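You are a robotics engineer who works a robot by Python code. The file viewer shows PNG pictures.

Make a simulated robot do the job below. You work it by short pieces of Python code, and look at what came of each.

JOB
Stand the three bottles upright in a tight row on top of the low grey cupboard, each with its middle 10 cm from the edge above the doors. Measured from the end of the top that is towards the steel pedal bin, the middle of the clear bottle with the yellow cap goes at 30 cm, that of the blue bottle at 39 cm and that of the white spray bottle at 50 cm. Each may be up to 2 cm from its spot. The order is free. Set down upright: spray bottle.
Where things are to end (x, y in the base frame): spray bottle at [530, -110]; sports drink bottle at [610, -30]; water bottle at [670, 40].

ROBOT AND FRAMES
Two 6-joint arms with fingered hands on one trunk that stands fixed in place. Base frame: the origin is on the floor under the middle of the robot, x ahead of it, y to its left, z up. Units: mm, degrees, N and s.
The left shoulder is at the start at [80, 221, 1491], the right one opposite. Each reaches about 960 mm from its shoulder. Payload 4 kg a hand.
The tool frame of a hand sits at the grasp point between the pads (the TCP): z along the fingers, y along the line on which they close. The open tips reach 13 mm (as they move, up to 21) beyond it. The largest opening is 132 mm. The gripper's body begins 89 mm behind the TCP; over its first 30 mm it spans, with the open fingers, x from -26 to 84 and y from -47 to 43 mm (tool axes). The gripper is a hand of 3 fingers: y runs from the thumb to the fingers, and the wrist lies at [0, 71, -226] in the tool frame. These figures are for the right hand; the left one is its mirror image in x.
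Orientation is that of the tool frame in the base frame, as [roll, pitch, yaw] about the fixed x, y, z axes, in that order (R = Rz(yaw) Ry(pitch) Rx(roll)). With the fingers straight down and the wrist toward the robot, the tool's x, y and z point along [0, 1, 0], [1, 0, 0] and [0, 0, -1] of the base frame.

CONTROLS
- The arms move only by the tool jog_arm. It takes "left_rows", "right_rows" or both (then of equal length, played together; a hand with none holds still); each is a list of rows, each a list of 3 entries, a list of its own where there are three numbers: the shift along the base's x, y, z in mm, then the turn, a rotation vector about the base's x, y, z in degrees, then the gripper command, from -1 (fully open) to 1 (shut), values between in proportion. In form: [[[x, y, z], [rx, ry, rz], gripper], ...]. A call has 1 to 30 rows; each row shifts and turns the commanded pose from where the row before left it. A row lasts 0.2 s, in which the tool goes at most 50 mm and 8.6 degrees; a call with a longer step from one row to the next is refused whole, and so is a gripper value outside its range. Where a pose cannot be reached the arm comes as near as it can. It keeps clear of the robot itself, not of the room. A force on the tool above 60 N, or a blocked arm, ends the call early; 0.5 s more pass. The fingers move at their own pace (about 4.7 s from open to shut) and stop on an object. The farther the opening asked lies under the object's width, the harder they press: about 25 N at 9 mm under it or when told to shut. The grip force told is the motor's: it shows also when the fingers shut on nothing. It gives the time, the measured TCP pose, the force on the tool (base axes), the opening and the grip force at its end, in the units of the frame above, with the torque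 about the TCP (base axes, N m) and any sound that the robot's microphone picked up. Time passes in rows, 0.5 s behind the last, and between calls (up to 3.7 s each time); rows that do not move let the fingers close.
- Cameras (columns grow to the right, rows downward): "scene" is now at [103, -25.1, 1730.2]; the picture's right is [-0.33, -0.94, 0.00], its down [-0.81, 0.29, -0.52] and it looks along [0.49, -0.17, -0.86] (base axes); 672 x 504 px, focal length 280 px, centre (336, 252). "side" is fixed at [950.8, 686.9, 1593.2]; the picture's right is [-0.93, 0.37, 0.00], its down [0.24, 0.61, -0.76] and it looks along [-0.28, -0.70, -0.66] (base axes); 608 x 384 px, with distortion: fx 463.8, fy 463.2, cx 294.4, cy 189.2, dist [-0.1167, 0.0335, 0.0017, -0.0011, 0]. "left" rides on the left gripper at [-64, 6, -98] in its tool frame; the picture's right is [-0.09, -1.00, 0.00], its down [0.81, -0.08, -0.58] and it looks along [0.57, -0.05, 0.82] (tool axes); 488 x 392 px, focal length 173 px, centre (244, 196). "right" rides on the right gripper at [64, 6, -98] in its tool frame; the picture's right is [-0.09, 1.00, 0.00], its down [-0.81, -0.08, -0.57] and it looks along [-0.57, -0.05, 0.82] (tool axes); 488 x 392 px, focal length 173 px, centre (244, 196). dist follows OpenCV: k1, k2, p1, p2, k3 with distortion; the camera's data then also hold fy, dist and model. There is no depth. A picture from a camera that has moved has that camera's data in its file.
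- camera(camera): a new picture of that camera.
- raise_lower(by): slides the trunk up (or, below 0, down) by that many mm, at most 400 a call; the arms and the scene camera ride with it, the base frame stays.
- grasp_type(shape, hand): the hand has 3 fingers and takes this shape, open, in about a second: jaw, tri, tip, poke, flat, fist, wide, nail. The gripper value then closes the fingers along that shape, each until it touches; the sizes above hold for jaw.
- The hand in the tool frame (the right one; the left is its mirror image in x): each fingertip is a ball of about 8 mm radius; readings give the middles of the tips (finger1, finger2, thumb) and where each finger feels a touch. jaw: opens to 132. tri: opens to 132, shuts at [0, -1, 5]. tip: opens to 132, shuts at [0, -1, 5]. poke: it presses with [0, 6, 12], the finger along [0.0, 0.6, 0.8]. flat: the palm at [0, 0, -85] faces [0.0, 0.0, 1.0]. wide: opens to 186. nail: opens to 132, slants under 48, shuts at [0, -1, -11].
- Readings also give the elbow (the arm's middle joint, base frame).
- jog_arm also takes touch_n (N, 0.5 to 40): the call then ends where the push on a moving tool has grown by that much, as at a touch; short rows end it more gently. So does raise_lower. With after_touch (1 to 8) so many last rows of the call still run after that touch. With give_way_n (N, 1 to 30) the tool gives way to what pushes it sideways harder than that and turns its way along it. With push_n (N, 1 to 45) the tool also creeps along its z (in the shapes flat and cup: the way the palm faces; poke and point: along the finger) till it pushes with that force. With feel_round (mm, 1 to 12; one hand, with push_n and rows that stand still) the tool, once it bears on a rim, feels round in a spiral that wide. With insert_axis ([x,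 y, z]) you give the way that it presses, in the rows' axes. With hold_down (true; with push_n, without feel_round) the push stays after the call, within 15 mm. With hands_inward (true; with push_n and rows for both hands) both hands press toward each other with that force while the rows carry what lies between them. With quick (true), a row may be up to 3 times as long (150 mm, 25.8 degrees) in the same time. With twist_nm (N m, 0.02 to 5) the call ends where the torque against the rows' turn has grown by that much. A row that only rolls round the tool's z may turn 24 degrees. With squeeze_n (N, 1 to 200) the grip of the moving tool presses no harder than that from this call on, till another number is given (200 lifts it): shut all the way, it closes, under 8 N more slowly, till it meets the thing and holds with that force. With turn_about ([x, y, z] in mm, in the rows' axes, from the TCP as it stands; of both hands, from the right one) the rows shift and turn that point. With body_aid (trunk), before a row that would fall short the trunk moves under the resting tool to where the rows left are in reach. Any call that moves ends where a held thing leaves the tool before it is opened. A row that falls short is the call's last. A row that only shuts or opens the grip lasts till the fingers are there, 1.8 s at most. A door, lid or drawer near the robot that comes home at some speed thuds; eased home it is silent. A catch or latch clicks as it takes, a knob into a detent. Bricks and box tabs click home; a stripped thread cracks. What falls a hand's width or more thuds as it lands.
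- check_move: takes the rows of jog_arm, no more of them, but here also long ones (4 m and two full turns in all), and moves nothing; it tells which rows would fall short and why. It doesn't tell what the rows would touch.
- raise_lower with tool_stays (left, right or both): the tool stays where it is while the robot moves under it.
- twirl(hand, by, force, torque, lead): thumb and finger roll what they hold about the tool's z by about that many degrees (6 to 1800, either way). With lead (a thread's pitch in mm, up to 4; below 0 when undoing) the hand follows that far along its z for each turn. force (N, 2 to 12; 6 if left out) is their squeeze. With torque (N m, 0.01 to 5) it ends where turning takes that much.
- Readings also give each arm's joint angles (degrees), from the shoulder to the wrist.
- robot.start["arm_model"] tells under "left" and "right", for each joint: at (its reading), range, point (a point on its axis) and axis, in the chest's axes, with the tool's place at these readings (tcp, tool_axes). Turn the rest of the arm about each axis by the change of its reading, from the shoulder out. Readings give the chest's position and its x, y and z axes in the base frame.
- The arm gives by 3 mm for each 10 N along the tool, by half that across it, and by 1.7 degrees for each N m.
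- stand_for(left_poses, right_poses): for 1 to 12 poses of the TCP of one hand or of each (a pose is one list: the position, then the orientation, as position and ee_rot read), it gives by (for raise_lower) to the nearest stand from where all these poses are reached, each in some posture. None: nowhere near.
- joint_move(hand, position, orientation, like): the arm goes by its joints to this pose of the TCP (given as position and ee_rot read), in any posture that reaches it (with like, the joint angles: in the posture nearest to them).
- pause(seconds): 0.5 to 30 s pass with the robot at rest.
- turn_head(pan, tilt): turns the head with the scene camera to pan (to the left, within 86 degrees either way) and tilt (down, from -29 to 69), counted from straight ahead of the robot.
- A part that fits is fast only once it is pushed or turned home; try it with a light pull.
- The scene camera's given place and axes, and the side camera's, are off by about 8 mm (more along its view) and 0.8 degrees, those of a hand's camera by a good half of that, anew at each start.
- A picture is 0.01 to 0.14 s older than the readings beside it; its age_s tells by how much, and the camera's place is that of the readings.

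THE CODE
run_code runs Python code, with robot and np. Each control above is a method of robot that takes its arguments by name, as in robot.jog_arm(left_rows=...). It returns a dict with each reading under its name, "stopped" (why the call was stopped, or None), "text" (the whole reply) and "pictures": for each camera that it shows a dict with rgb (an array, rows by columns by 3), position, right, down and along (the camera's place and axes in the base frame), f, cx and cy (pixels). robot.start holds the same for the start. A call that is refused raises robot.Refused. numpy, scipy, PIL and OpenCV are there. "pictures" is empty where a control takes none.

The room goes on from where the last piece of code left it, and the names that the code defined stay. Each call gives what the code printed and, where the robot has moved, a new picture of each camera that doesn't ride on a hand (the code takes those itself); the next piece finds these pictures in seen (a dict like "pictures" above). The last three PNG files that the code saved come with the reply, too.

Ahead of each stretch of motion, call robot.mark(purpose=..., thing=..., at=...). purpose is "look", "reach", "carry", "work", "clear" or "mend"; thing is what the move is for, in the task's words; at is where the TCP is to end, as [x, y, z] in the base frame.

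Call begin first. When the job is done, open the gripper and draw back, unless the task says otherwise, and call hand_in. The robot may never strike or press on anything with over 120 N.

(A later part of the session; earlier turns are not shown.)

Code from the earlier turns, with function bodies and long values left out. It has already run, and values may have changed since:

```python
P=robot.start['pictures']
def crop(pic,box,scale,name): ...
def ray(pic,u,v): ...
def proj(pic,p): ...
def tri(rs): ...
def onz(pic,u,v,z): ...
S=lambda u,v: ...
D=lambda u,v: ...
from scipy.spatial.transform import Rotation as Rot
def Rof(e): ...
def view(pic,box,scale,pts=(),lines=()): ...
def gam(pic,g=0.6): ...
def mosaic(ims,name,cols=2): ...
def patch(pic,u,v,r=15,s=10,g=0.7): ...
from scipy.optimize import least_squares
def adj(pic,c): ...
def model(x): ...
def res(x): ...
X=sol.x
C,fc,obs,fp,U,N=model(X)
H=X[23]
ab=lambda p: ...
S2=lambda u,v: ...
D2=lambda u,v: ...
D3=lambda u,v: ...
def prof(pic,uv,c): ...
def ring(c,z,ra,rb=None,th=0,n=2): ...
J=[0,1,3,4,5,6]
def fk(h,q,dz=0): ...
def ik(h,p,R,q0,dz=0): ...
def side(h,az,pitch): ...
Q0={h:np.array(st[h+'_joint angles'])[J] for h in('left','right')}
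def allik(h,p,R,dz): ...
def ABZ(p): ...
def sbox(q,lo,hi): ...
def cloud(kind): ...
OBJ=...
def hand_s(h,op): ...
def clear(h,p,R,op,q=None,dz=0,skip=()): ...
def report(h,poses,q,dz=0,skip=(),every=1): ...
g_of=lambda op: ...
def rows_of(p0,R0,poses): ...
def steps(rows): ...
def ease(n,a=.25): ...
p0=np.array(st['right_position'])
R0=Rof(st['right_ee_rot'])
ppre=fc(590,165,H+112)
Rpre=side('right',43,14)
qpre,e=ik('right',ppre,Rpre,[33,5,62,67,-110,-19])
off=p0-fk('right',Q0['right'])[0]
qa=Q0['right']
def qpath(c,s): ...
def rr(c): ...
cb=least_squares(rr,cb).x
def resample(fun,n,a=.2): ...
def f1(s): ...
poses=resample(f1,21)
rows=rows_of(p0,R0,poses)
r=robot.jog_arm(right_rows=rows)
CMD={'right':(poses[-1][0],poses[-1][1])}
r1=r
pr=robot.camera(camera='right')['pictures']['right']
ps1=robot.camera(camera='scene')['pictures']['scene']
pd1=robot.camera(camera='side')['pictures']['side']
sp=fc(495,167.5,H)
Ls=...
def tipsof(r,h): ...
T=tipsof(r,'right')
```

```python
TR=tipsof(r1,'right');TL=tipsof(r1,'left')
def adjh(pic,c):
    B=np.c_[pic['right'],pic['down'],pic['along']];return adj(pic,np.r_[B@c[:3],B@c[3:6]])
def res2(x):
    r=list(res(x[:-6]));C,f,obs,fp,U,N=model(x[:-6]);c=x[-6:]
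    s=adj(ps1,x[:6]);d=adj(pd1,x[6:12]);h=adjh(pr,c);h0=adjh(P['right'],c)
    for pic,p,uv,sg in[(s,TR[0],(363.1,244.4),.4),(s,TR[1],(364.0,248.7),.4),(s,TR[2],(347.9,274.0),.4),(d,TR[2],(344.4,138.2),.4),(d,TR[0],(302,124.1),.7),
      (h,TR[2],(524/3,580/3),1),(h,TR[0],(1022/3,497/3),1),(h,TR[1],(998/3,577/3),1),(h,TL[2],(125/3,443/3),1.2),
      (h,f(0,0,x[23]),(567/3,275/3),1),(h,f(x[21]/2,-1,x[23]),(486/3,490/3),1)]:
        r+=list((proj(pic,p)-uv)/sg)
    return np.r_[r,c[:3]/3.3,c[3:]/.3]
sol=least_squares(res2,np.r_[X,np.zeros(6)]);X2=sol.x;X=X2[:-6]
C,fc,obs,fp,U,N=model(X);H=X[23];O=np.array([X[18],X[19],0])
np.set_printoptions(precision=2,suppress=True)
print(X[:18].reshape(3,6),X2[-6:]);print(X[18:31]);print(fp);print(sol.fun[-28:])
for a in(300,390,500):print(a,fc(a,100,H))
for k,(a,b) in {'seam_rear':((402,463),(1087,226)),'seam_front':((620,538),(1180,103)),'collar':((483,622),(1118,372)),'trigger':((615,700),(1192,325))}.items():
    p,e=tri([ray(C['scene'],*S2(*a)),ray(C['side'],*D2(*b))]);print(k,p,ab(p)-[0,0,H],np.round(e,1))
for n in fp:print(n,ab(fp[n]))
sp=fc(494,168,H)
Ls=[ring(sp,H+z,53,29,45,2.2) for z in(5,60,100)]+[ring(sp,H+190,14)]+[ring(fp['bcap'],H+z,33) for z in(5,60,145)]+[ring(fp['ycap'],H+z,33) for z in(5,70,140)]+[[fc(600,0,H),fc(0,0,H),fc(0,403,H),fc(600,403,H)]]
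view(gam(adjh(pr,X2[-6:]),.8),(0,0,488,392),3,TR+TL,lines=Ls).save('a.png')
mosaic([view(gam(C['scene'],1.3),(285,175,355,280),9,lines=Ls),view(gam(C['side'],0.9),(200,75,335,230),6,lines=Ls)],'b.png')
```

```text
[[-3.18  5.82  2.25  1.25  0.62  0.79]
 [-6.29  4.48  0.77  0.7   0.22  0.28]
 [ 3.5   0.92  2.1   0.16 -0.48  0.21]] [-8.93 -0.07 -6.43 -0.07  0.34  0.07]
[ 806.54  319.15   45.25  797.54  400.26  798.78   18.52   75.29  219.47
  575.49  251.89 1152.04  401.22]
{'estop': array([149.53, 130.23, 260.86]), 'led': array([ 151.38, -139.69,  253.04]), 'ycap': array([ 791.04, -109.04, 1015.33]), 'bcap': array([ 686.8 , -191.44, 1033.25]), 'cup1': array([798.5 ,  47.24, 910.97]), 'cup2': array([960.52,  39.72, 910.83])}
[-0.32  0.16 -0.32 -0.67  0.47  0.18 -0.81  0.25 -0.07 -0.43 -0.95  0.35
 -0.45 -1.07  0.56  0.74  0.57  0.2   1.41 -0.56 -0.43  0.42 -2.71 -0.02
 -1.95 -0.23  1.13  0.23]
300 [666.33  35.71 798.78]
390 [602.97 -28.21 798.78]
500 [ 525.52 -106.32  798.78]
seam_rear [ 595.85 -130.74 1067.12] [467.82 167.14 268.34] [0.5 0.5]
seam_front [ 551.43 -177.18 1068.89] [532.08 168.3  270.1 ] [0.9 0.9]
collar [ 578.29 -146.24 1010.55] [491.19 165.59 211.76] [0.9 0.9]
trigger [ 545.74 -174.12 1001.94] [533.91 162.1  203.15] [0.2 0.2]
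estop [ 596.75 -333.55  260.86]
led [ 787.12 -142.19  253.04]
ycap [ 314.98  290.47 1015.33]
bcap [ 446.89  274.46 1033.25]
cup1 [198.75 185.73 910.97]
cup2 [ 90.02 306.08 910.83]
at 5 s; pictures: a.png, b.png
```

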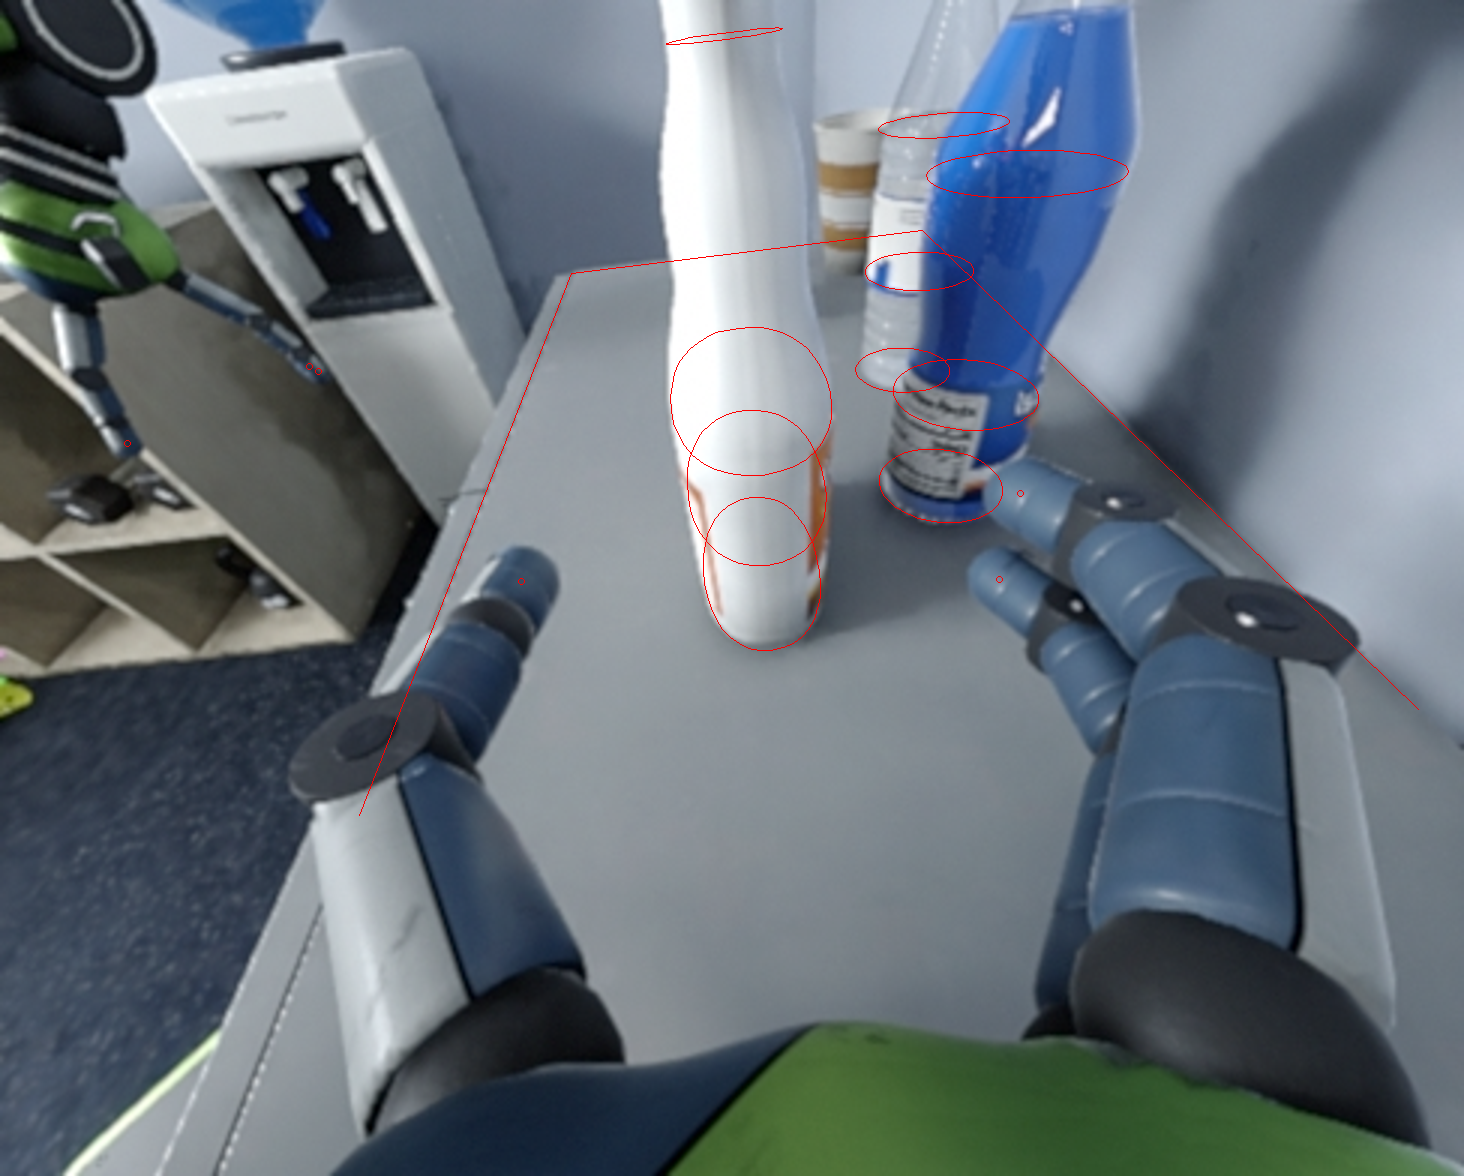

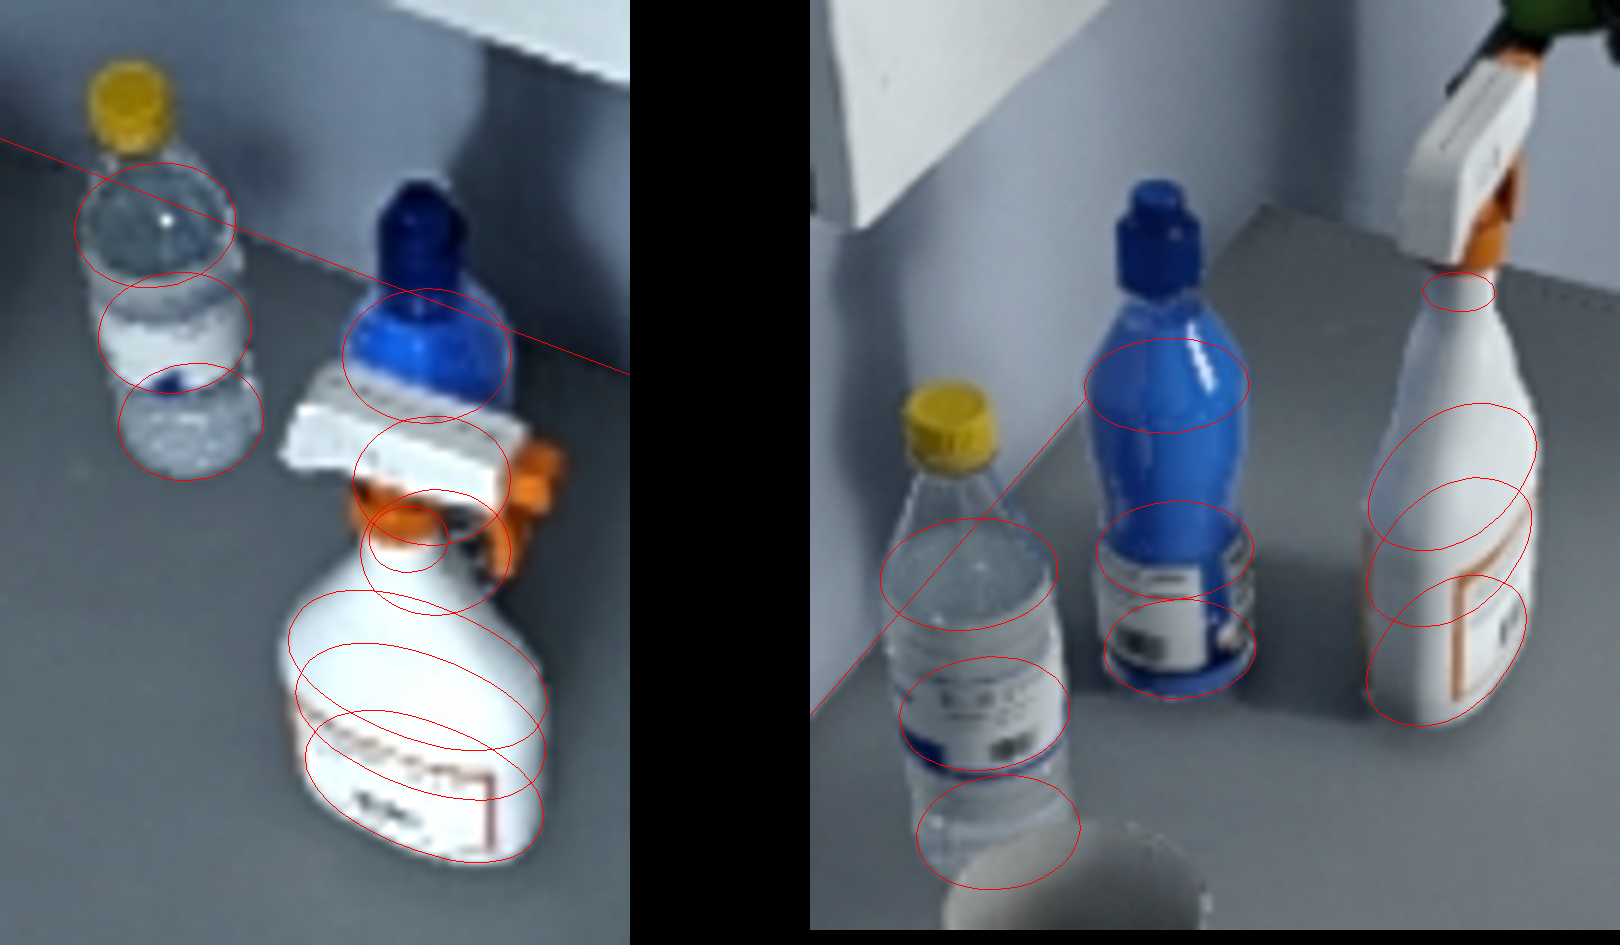

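```python
np.set_printoptions(precision=1,suppress=True)
OBJ={'spray':('spray',[492,168]),'blue':('blue',[447,275]),'water':('water',[315,290.5]),'cup1':('cup',[198.8,185.7]),'cup2':('cup',[90,306])}
def hand_s(h,op):
    s=[];ty=op/2+8.5
    for y,z,r in[(ty,5,8.5),(ty,-3,8.5),(ty,-12,9),(ty+1,-22,9.5),(ty+2,-32,10),(ty+3,-42,12)]+[(ty+3+(33-ty-3)*t,-42-48*t,11.5) for t in(.25,.5,.75,1)]:
        s+=[[12,y,z,r],[-12,y,z,r],[0,-y-1,z,r]]
    s+=[[0,20,-113,29],[0,-20,-113,29],[64,6,-102,23],[38,6,-108,22]]
    s+=[[0,71*t,-141-85*t,38] for t in(0,.3,.6)]+[[0,71,-226,55]]
    s=np.array(s,float)
    if h=='left':s[:,0]*=-1
    return s
def brief(r,h):
    print({k:r.get(k) for k in('t','stopped',h+'_position',h+'_ee_rot',h+'_ft_force',h+'_torque',h+'_opening',h+'_grip_force')})
def run(h,poses,**kw):
    rows=rows_of(*CMD[h],poses);r=robot.jog_arm(**{h+'_rows':rows},**kw)
    CMD[h]=(poses[-1][0],poses[-1][1]) if not r['stopped'] else (np.array(r[h+'_position']),Rof(r[h+'_ee_rot']))
    return r
pa=CMD['right'][0];pg=fc(490,168,H+84)
poses=[(pa+(pg-pa)*s,side('right',43+2.5*s,14-2*s),100-14*s) for s in ease(8,.35)]
report('right',poses,qpre)
d=clear('right',*poses[-1]);assert min(d.values())>5
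r=run('right',poses);brief(r,'right')
pr2=robot.camera(camera='right')['pictures']['right'];view(gam(pr2,.9),(0,0,488,392),2).save('a.png')
if not r['stopped'] and np.linalg.norm(r['right_ft_force'])<2.5:
    r=robot.jog_arm(right_rows=[[[0,0,0],[0,0,0],1]],squeeze_n=22);print(r['text'])
    pr3=robot.camera(camera='right')['pictures']['right'];view(gam(pr3,.9),(0,0,488,392),2).save('b.png')
```

```text
0 [591. 164. 106.] [  32.    5.   64.   70. -109.  -19.] err 0.0 {'spray': 53, 'top': 85, 'rail': 104}
1 [580. 165. 104.] [  30.    6.   62.   70. -108.  -19.] err 0.0 {'spray': 44, 'top': 82, 'blue': 98}
2 [562. 165. 100.] [  28.    7.   59.   71. -106.  -20.] err 0.0 {'spray': 32, 'top': 79, 'blue': 81}
3 [542. 166.  95.] [  25.   10.   54.   72. -103.  -21.] err 0.0 {'spray': 21, 'blue': 64, 'top': 74}
4 [522. 167.  91.] [  22.   12.   49.   73. -101.  -23.] err 0.0 {'spray': 15, 'blue': 49, 'top': 70}
5 [504. 167.  87.] [ 20.  15.  44.  74. -99. -25.] err 0.0 {'spray': 14, 'blue': 36, 'top': 66}
6 [494. 168.  85.] [ 19.  17.  41.  74. -98. -27.] err 0.0 {'spray': 13, 'blue': 30, 'top': 64}
7 [490. 168.  84.] [ 19.  18.  39.  74. -97. -27.] err 0.0 {'spray': 13, 'blue': 28, 'top': 63}
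{'t': 7.5, 'stopped': None, 'right_position': [580.8, -145.3, 883.5], 'right_ee_rot': [179.4, -78.1, 45.8], 'right_ft_force': [-0.8, -0.2, -0.4], 'right_torque': [0.02, -0.02, 0.01], 'right_opening': 88.2, 'right_grip_force': 0.1}
t: 9.6
left_position: [452.7, 356.2, 800.7]
left_ee_rot: [-179.9, 0.0, 90.0]
left_ft_force: [-0.2, 0.3, 0.2]
left_mean force: [0.05, 0.13, 0.05]
left_torque: [-0.01, -0.01, -0.01]
left_opening: 131.8
left_grip_force: 0.1
left_shape: jaw
left_fingertips: [[-12.0, 74.3, 4.5], [12.0, 74.4, 5.3], [0.2, -75.1, 4.1]]
left_joint angles: [17.1, 15.5, 0.0, 61.6, -12.1, -115.3, -18.5]
left_elbow: [208.6, 259.8, 1138.2]
right_position: [580.8, -144.8, 883.5]
right_ee_rot: [179.4, -78.1, 45.8]
right_ft_force: [-0.2, 1.4, -0.2]
right_mean force: [0.06, 0.15, -0.07]
right_torque: [0.01, -0.01, -0.02]
right_opening: 50.5
right_grip_force: 22.2
right_shape: jaw
right_fingertips: [[12.3, 32.6, 4.5], [-11.9, 33.4, 5.0], [0.0, -32.8, 3.0]]
right_touch: [[10.8, 28.2, 5.1], [-11.3, 28.6, 4.6], [-0.3, -26.7, 2.6]]
right_joint angles: [18.5, 16.4, 0.0, 42.1, 74.6, -97.1, -26.0]
right_elbow: [216.8, -266.6, 1140.7]
right joints allow a turn about the tool's z of: [30.0, -150.0]
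trunk travel left (down, up): [-744.0, 96.0]
chest position: [3.3, 0.5, 1490.0]
chest axes: [[1.0, 0.0001, -0.0024], [-0.0001, 1.0, -0.0002], [0.0024, 0.0002, 1.0]]
head pan, tilt: [-19.5, 58.7]
at 10 s; pictures: scene, side, a.png, b.png
```

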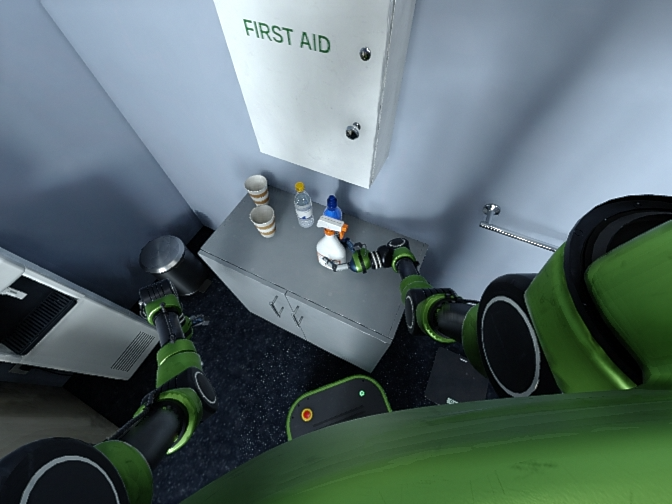

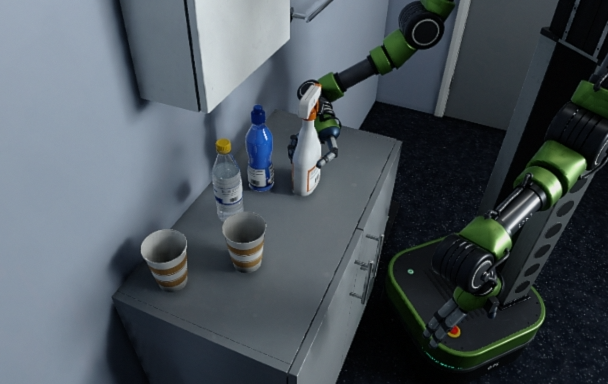

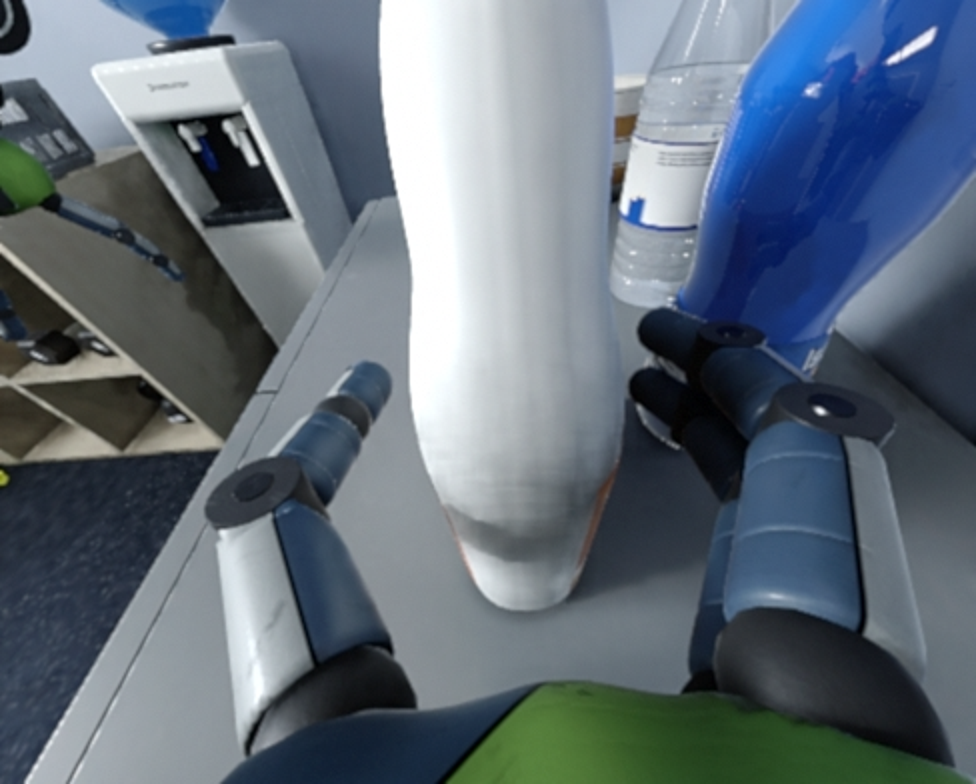

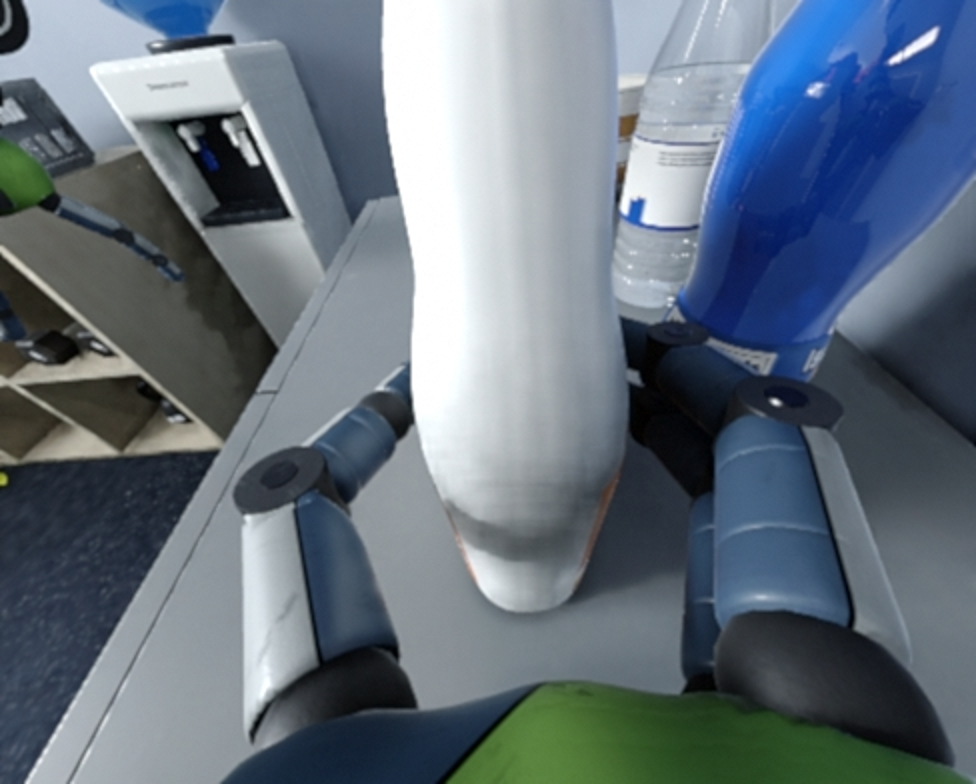

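```python
sp0=fc(492,168,H);tgt=np.array([528,-109,H]);pa,Rg=CMD['right'];pput=pa+(tgt-sp0);print(pput,ab(tgt))
def bez(ps,s):
    ps=[np.array(p,float) for p in ps]
    while len(ps)>1:ps=[a+(b-a)*s for a,b in zip(ps,ps[1:])]
    return ps[0]
Z=np.array([0,0,1.])
poses=[(bez([pa,pa+28*Z,pput+28*Z,pput+4*Z],s),Rg,0) for s in ease(9,.25)]
robot.mark(purpose='carry',thing='spray bottle',at=[float(v) for v in pput])
r=run('right',poses);brief(r,'right');print(r.get('right_touch'))
def shots():
    s=robot.camera(camera='scene')['pictures']['scene'];d=robot.camera(camera='side')['pictures']['side']
    return adj(s,X[:6]),adj(d,X[6:12])
s_,d_=shots()
Ls=[ring(tgt,H+4+z,54,28,45,2.2) for z in(5,100)]+[ring(tgt,H+4+212,16)]
mosaic([view(gam(s_,1.2),(285,200,375,300),8,lines=Ls),view(gam(d_,0.9),(280,80,380,215),6,lines=Ls)],'a.png')
```

```text
[ 529.4 -107.6  882.8] [500.2 103.7 798.8]
{'t': 11.7, 'stopped': None, 'right_position': [528.6, -106.6, 886.7], 'right_ee_rot': [179.7, -78.0, 46.0], 'right_ft_force': [0.3, 0.3, -8.0], 'right_torque': [0.03, 0.01, -0.04], 'right_opening': 50.5, 'right_grip_force': 21.6}
[[10.5, 28.0, 4.2], [-12.4, 28.9, 5.1], [0.2, -26.8, 2.8]]
at 12 s; pictures: scene, side, a.png
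```

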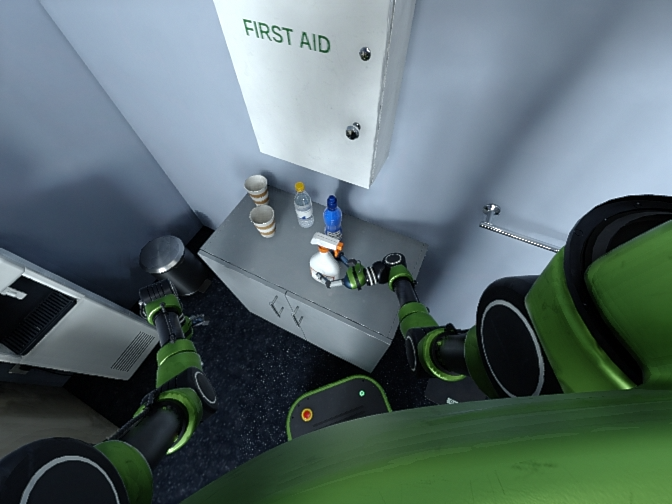

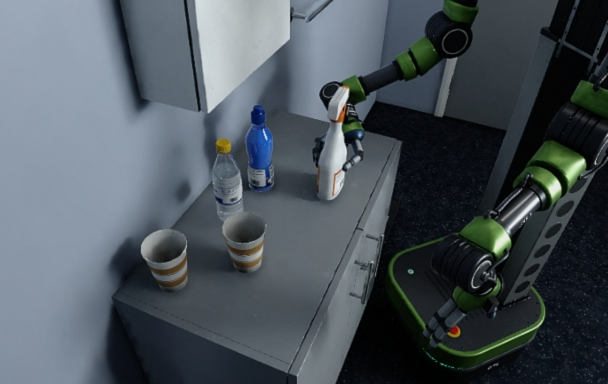

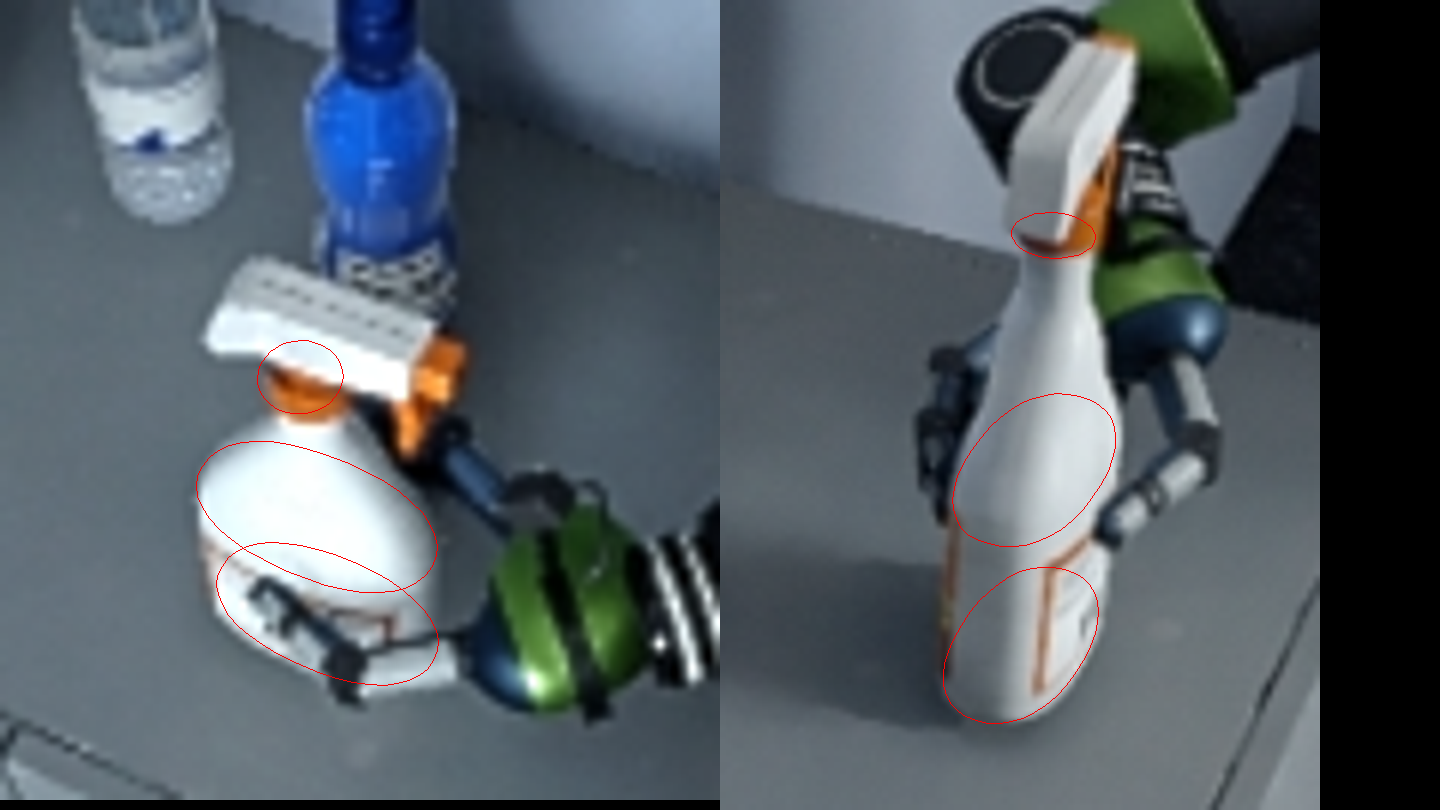

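```python
pa,Rg=CMD['right']
r=run('right',[(pa-Z*k*1.5,Rg,0) for k in range(1,6)],touch_n=6);brief(r,'right')
```

```text
{'t': 13.4, 'stopped': "stopped in row 5 (right hand): the force on the tool changed by as much as was asked; the commanded pose now lies on the row's line, as far along as the tool got", 'right_position': [528.2, -106.1, 882.0], 'right_ee_rot': [179.2, -77.9, 46.5], 'right_ft_force': [0.3, 0.7, -3.6], 'right_torque': [-0.03, 0.0, 0.03], 'right_opening': 51.0, 'right_grip_force': 21.8}
at 13 s; pictures: scene, side
```

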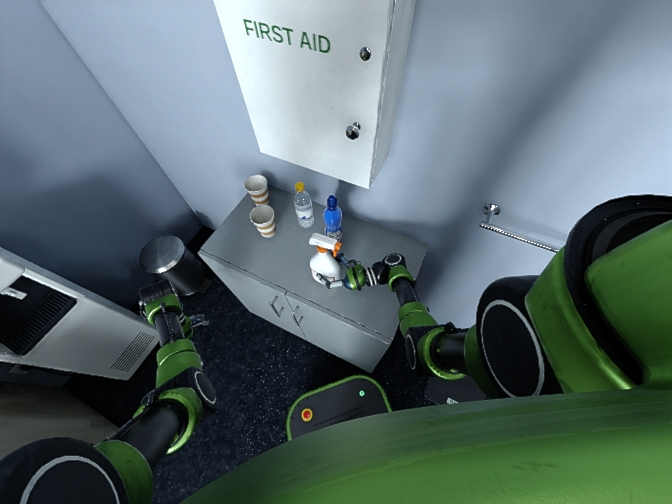

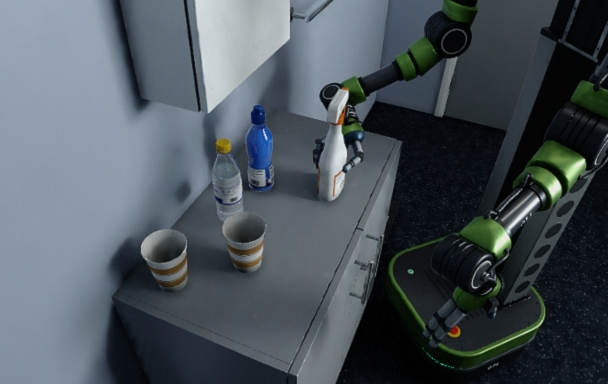

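```python
OBJ['spray']=('spray',[500,102])
TB=np.array([607,-29,H]);TW=np.array([672,39,H]);print(ab(TB),ab(TW))
B0=fc(447,275,H);W0=fc(315,290.5,H)
qL=[-15,45,45,75,-95,10]
def top3(d):return {k:round(v) for k,v in sorted(d.items(),key=lambda t:t[1])[:3]}
for dz in(-160,-200):
  for pt in(20,28):
    print('dz',dz,'pitch',pt)
    for n,c,hh,az,own in[('bpick',B0,130,-68,'blue'),('bput',TB,130,-70,'blue'),('bput',TB,130,-75,'blue'),('wpick',W0,98,-56,'water'),('wput',TW,98,-68,'water'),('wput',TW,98,-73,'water')]:
        OBJ['blue']=('blue',ab(B0 if n=='bpick' else TB)[:2]);OBJ['water']=('water',ab(TW if n=='wput' else W0)[:2])
        R=side('left',az,pt);p=c+Z*hh-2*R[:,2];q,e=ik('left',p,R,qL,dz)
        print('  ',n,az,q,round(e,1),top3(clear('left',p,R,90 if 'pick' in n else 76,q,dz,[own])),round(clear('left',p,R,132)[own]))
OBJ['blue']=('blue',ab(B0)[:2]);OBJ['water']=('water',ab(W0)[:2])
pa,Rg=CMD['right'];pk=fc(660,120,H+135)
from scipy.spatial.transform import Slerp
def slerp(A,B,s):return Slerp([0,1],Rot.from_matrix([A,B]))(float(np.clip(s,0,1))).as_matrix()
sm=lambda s,a=0,b=1:(lambda t:t*t*(3-2*t))(np.clip((s-a)/(b-a),0,1))
Rk=side('right',18,18)
outR=[(bez([pa,pa-100*Rg[:,2],pk],s),slerp(Rg,Rk,sm(s,.2,1)),88) for s in ease(9)]
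q=report('right',outR,[15,4,61,75,-95,-17]);print(steps(rows_of(pa,Rg,outR)))
report('right',outR[-1:],q,-200)
```

```text
[387.7 103.4 798.8] [293.7 101.7 798.8]
dz -160 pitch 20
   bpick -68 [-17.6  44.1  38.5  74.7 -90.1   5.4] 0.0 {'water': 26, 'spray': 44, 'cup1': 70} 34
   bput -70 [  -2.7   22.3   75.3   76.5 -110.3   15.8] 0.0 {'spray': 15, 'cup1': 105, 'top': 109} 34
   bput -75 [  -2.7   25.8   70.    75.9 -114.7   12.5] 0.0 {'spray': 18, 'cup1': 101, 'top': 109} 34
   wpick -56 [-10.7  55.8  12.1  76.3 -77.6  -7.1] 21.2 {'cup1': 9, 'blue': 43, 'top': 77} 33
   wput -68 [   4.2   34.3   50.6   71.4 -111.6    1.2] 0.0 {'blue': 15, 'cup1': 27, 'top': 77} 33
   wput -73 [   4.1   39.5   41.5   68.5 -114.8   -4.6] 0.0 {'blue': 18, 'cup1': 26, 'top': 77} 33
dz -160 pitch 28
   bpick -68 [-18.5  44.8  42.   68.8 -91.7  14.8] 0.0 {'water': 26, 'spray': 43, 'wall': 91} 25
   bput -70 [  -4.    23.5   78.3   71.9 -112.3   23.4] 0.0 {'spray': 15, 'cup1': 105, 'top': 109} 25
   bput -75 [  -4.1   25.8   74.5   71.5 -115.    20.1] 5.2 {'spray': 18, 'cup1': 102, 'top': 109} 25
   wpick -56 [-11.3  58.   12.1  70.2 -77.9   1. ] 17.6 {'cup1': 19, 'blue': 47, 'top': 77} 23
   wput -68 [   3.    34.2   55.7   67.  -112.8    9.4] 0.0 {'blue': 15, 'cup1': 26, 'top': 77} 23
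   wput -73 [   2.8   38.    48.6   64.8 -115.     4.1] 3.9 {'blue': 18, 'cup1': 26, 'top': 77} 23
dz -200 pitch 20
   bpick -68 [-17.6  42.2  48.8  74.8 -92.3  13.5] 0.0 {'water': 26, 'spray': 44, 'cup1': 70} 34
   bput -70 [  -2.7   22.9   81.2   79.  -111.6   22.5] 0.0 {'spray': 15, 'cup1': 105, 'top': 109} 34
   bput -75 [  -2.8   25.4   77.    79.  -115.    19.8] 4.0 {'spray': 18, 'cup1': 101, 'top': 109} 34
   wpick -56 [-10.2  58.6  12.1  76.2 -81.2  -4.8] 8.2 {'cup1': 9, 'blue': 43, 'top': 77} 33
   wput -68 [   4.2   33.1   59.4   74.5 -113.8    9.1] 0.0 {'blue': 15, 'cup1': 27, 'top': 77} 33
   wput -73 [   3.9   35.4   54.8   73.2 -115.     5.4] 10.3 {'blue': 18, 'cup1': 26, 'top': 77} 33
dz -200 pitch 28
   bpick -68 [-18.5  43.8  50.7  69.2 -94.4  21.9] 0.0 {'water': 26, 'spray': 43, 'wall': 91} 25
   bput -70 [  -4.    24.5   83.6   74.4 -114.1   29.9] 0.0 {'spray': 15, 'cup1': 105, 'top': 109} 25
   bput -75 [  -4.2   25.5   81.1   74.6 -115.    27.1] 11.6 {'spray': 18, 'cup1': 102, 'top': 109} 25
   wpick -56 [-10.9  60.9  12.1  70.  -81.7   3.4] 5.5 {'cup1': 19, 'blue': 47, 'top': 77} 23
   wput -68 [   3.    33.5   63.4   69.9 -115.    16.6] 1.3 {'blue': 15, 'cup1': 26, 'top': 77} 23
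   wput -73 [   2.6   34.9   60.1   69.1 -115.    12.9] 15.7 {'blue': 18, 'cup1': 26, 'top': 77} 23
0 [504. 102.  85.] [ 16.   5.  58.  76. -96. -21.] err 0.0 {'spray': 14, 'top': 63, 'blue': 92}
1 [523. 102.  89.] [ 19.   3.  61.  75. -99. -21.] err 0.0 {'spray': 15, 'top': 68, 'blue': 100}
2 [550. 103.  96.] [  23.   -0.   66.   74. -103.  -20.] err 0.0 {'spray': 20, 'top': 74, 'blue': 113}
3 [575. 105. 103.] [  27.   -5.   73.   74. -103.  -16.] err 0.0 {'spray': 28, 'top': 81, 'blue': 131}
4 [599. 108. 111.] [  31.  -11.   81.   74. -100.  -12.] err 0.0 {'spray': 38, 'top': 89, 'blue': 152}
5 [622. 112. 119.] [ 34. -16.  88.  75. -96.  -9.] err 0.0 {'spray': 49, 'top': 97, 'blue': 175}
6 [643. 116. 127.] [ 38. -20.  94.  75. -95.  -6.] err 0.0 {'spray': 63, 'top': 106, 'rail': 193}
7 [656. 119. 133.] [ 41. -21.  96.  74. -96.  -5.] err 0.0 {'spray': 74, 'top': 112, 'rail': 194}
8 [660. 120. 135.] [ 42. -21.  96.  74. -97.  -5.] err 0.0 {'spray': 78, 'top': 114, 'rail': 193}
(np.float64(27.69714762303553), np.float64(7.639217598451045))
0 [660. 120. 135.] [  42.  -24.  132.   80. -104.   27.] err 0.0 {'spray': 78, 'top': 114, 'rail': 193}
at 13 s; pictures: none, as the robot has not moved
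```

```python
robot.mark(purpose='clear',thing='spray bottle',at=[float(v) for v in pk])
r=robot.jog_arm(right_rows=[[[0,0,0],[0,0,0],g_of(88)]]);brief(r,'right')
if r['right_opening']>78:
    r=run('right',outR);brief(r,'right')
s_,d_=shots()
Ls=[ring(tgt,H+z,54,28,45,2.2) for z in(5,100)]+[ring(tgt,H+212,16)]+[ring(B0,H+z,33) for z in(5,60,145)]
mosaic([view(gam(s_,1.2),(285,190,375,300),8,lines=Ls),view(gam(d_,0.9),(235,80,380,215),6,lines=Ls)],'a.png')
last=r
```

```text
{'t': 15.2, 'stopped': None, 'right_position': [527.9, -106.2, 882.0], 'right_ee_rot': [179.2, -77.9, 46.5], 'right_ft_force': [-0.5, -0.1, -0.5], 'right_torque': [-0.01, 0.02, 0.0], 'right_opening': 85.5, 'right_grip_force': 0.0}
{'t': 17.5, 'stopped': None, 'right_position': [427.2, -235.2, 936.3], 'right_ee_rot': [-179.8, -71.8, 17.8], 'right_ft_force': [-0.3, 0.5, 0.2], 'right_torque': [-0.02, 0.0, 0.02], 'right_opening': 85.6, 'right_grip_force': 0.0}
at 18 s; pictures: scene, side, a.png
```

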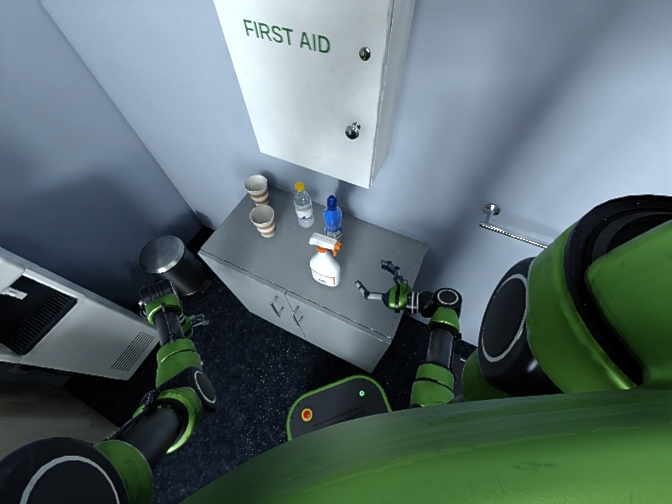

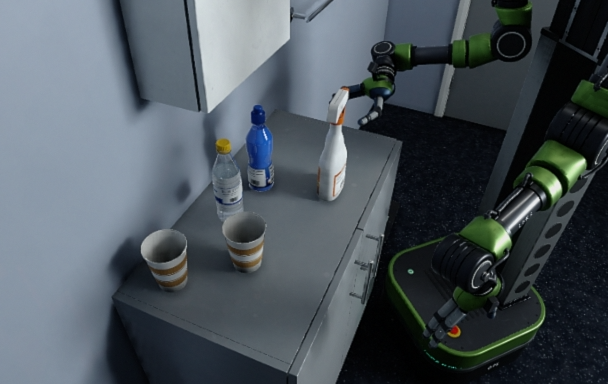

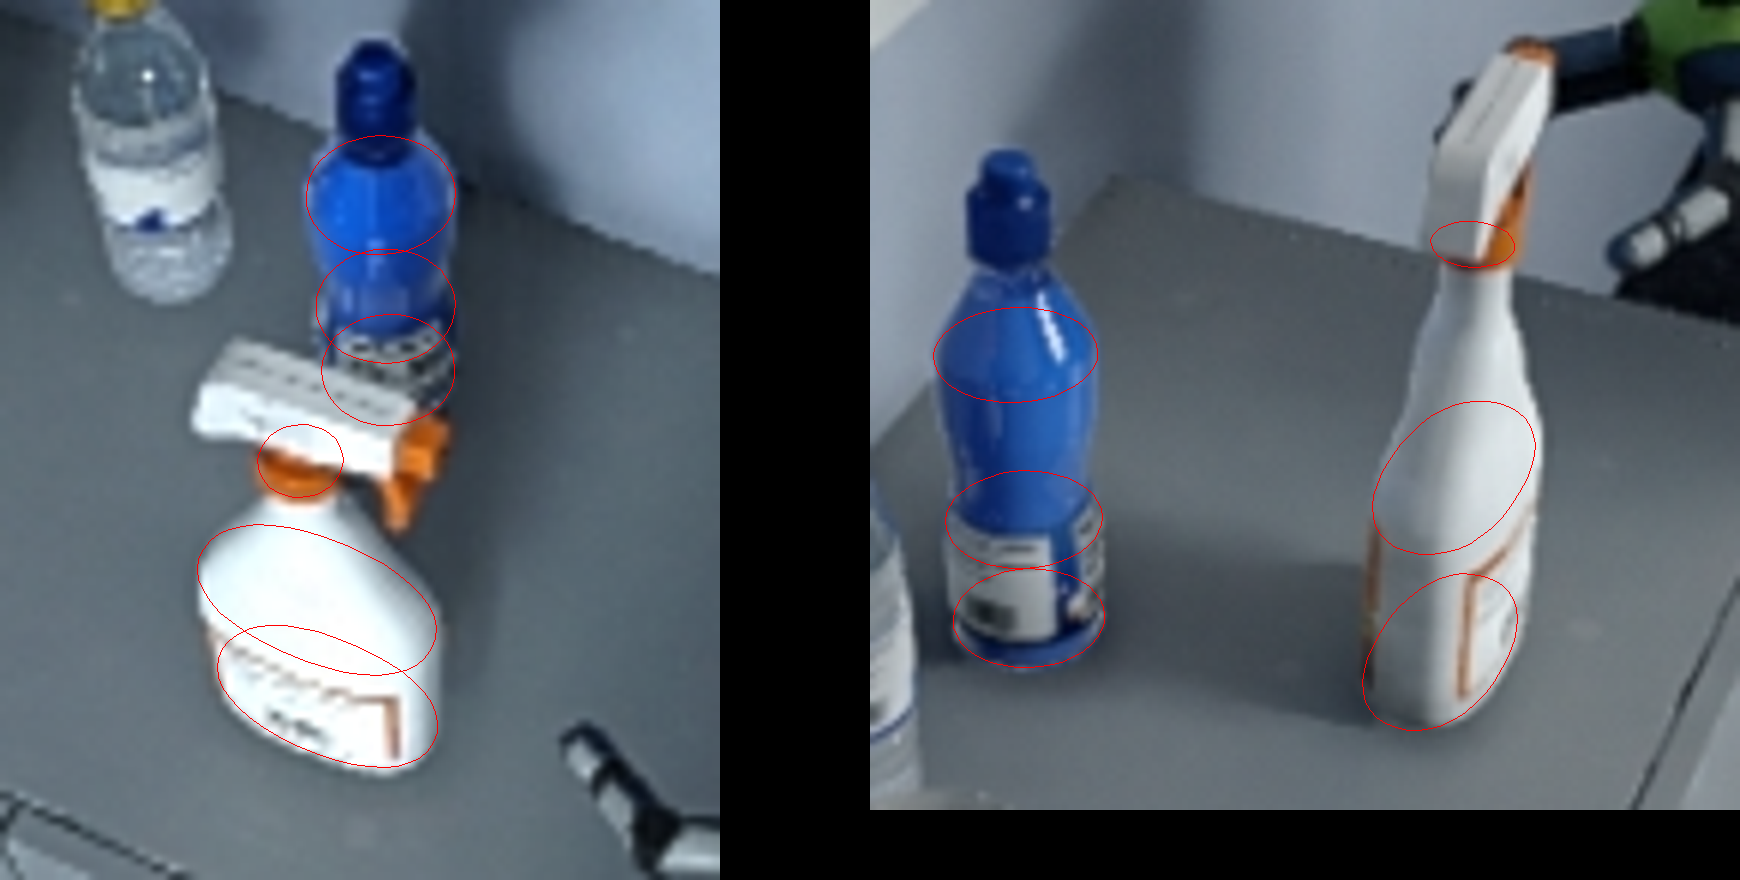

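```python
pL=np.array(last['left_position']);RL=Rof(last['left_ee_rot']);CMD['left']=(pL,RL)
qa=np.array(last['left_joint angles'])[J];offL=pL-fk('left',qa)[0]
pm=fc(312,0,H+165);Rm=side('left',-52,28)
qm,e=ik('left',pm,Rm,qL);print(qm,e, ik('left',pm,Rm,qm,-200))
def rr(c):
    r=list(c*0.15)
    for s in np.linspace(.03,.95,14):
        q=qa+(qm-qa)*s+c[:6]*3*s*(1-s)**2+c[6:]*3*s*s*(1-s);p,R,_=fk('left',q);d=clear('left',p,R,132-38*s,q,skip=list(OBJ))
        r+=[max(0,60-d['top']),6*max(0,min(-110,-115.3+25*s)-q[4])]+list(0.15*(p-(pL+(pm-pL)*s))*[1,1,.5])
    return r
cl=least_squares(rr,np.zeros(12)).x
def f2(s):
    p,R,_=fk('left',qa+(qm-qa)*s+cl[:6]*3*s*(1-s)**2+cl[6:]*3*s*s*(1-s));return p+offL*(1-s),R,132-38*s
in1=resample(f2,17)
report('left',in1,qa);rows=rows_of(pL,RL,in1);print(steps(rows));print(robot.check_move(left_rows=rows)['text'])
Rb=side('left',-66,20);pb=B0+Z*130-2*Rb[:,2];pbpre=pb-70*Rb[:,2]
in2=[(bez([pm,fc(350,110,H+175),pbpre],s),slerp(Rm,Rb,s),94) for s in ease(9)]
q=report('left',in2,qm,-200);print(steps(rows_of(pm,Rm,in2)))
```

```text
[   9.9   11.    75.2   67.3 -102.9    9.5] 3.3936525853001586e-13 (array([   9.9,   14.3,  104.6,   77.8, -113. ,   42.4]), np.float64(1.7657553841756038e-13))
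0 [ 224. -275.    1.] [  17.   16.   61.  -11. -115.  -18.] err 0.0 {'top': 186, 'cup1': 332, 'spray': 340}
1 [ 225. -268.    1.] [  17.   15.   63.   -9. -114.  -18.] err 0.0 {'top': 179, 'cup1': 336, 'spray': 337}
2 [ 229. -255.    3.] [  18.   13.   66.   -5. -113.  -17.] err 0.0 {'top': 169, 'spray': 330, 'cup1': 334}
3 [ 234. -237.    9.] [  18.   11.   70.    1. -111.  -16.] err 0.0 {'top': 155, 'spray': 320, 'cup1': 323}
4 [ 239. -218.   17.] [  18.    9.   73.    7. -110.  -14.] err 0.0 {'top': 142, 'cup1': 307, 'spray': 311}
5 [ 245. -198.   28.] [  19.    8.   76.   13. -110.  -13.] err 0.0 {'top': 132, 'cup1': 289, 'spray': 301}
6 [ 251. -178.   41.] [  19.    7.   78.   18. -109.  -11.] err 0.0 {'top': 124, 'cup1': 272, 'spray': 292}
7 [ 258. -158.   56.] [  18.    6.   80.   24. -109.   -9.] err 0.0 {'top': 119, 'cup1': 254, 'spray': 284}
8 [ 265. -138.   71.] [  18.    6.   81.   31. -109.   -7.] err 0.0 {'top': 118, 'cup1': 236, 'spray': 265}
9 [ 272. -117.   87.] [  17.    6.   81.   37. -108.   -5.] err 0.0 {'top': 117, 'cup1': 219, 'spray': 239}
10 [280. -96. 103.] [  16.    7.   81.   43. -108.   -3.] err 0.0 {'top': 113, 'cup1': 202, 'spray': 215}
11 [288. -75. 118.] [  15.    7.   81.   48. -108.    0.] err 0.0 {'top': 112, 'cup1': 186, 'spray': 190}
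12 [295. -53. 134.] [  14.    8.   79.   54. -107.    3.] err 0.0 {'top': 119, 'spray': 168, 'cup1': 170}
13 [303. -30. 148.] [  12.    9.   78.   60. -106.    6.] err 0.0 {'top': 132, 'spray': 147, 'cup1': 156}
14 [308. -14. 158.] [  11.   10.   76.   64. -104.    8.] err 0.0 {'spray': 133, 'top': 139, 'cup1': 145}
15 [311.  -3. 163.] [  10.   11.   75.   67. -103.    9.] err 0.0 {'spray': 126, 'cup1': 139, 'top': 142}
16 [312.  -0. 165.] [  10.   11.   75.   67. -103.   10.] err 0.0 {'spray': 123, 'cup1': 137, 'top': 144}
(np.float64(27.614634847888432), np.float64(6.315577380944213))
every row is in reach
left fingertips at the last pose, as now bent (base frame): [[651.0, 136.0, 973.0], [644.0, 145.0, 952.0], [530.0, 49.0, 963.0]]
0 [315.   7. 166.] [   9.   15.  104.   78. -113.   42.] err 0.0 {'spray': 117, 'cup1': 132, 'top': 144}
1 [323.  29. 167.] [   7.   16.  101.   77. -111.   41.] err 0.0 {'spray': 99, 'cup1': 117, 'top': 146}
2 [336.  61. 168.] [   3.   19.   98.   77. -109.   39.] err 0.0 {'spray': 75, 'cup1': 96, 'top': 147}
3 [351.  92. 168.] [  -0.   21.   93.   77. -106.   37.] err 0.0 {'spray': 53, 'cup1': 83, 'water': 140}
4 [367. 124. 166.] [  -4.   24.   88.   76. -104.   35.] err 0.0 {'spray': 37, 'cup1': 80, 'water': 107}
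5 [385. 154. 164.] [  -7.   26.   83.   76. -102.   31.] err 0.0 {'spray': 31, 'water': 77, 'cup1': 87}
6 [404. 185. 159.] [ -10.   29.   77.   76. -100.   28.] err 0.0 {'spray': 22, 'water': 53, 'blue': 64}
7 [418. 205. 156.] [-12.  31.  72.  76. -98.  25.] err 0.0 {'spray': 25, 'water': 41, 'blue': 48}
8 [422. 212. 155.] [-13.  32.  70.  76. -98.  24.] err 0.0 {'spray': 28, 'water': 39, 'blue': 42}
(np.float64(36.393215533617926), np.float64(2.3775676862947255))
at 18 s; pictures: scene, side
```

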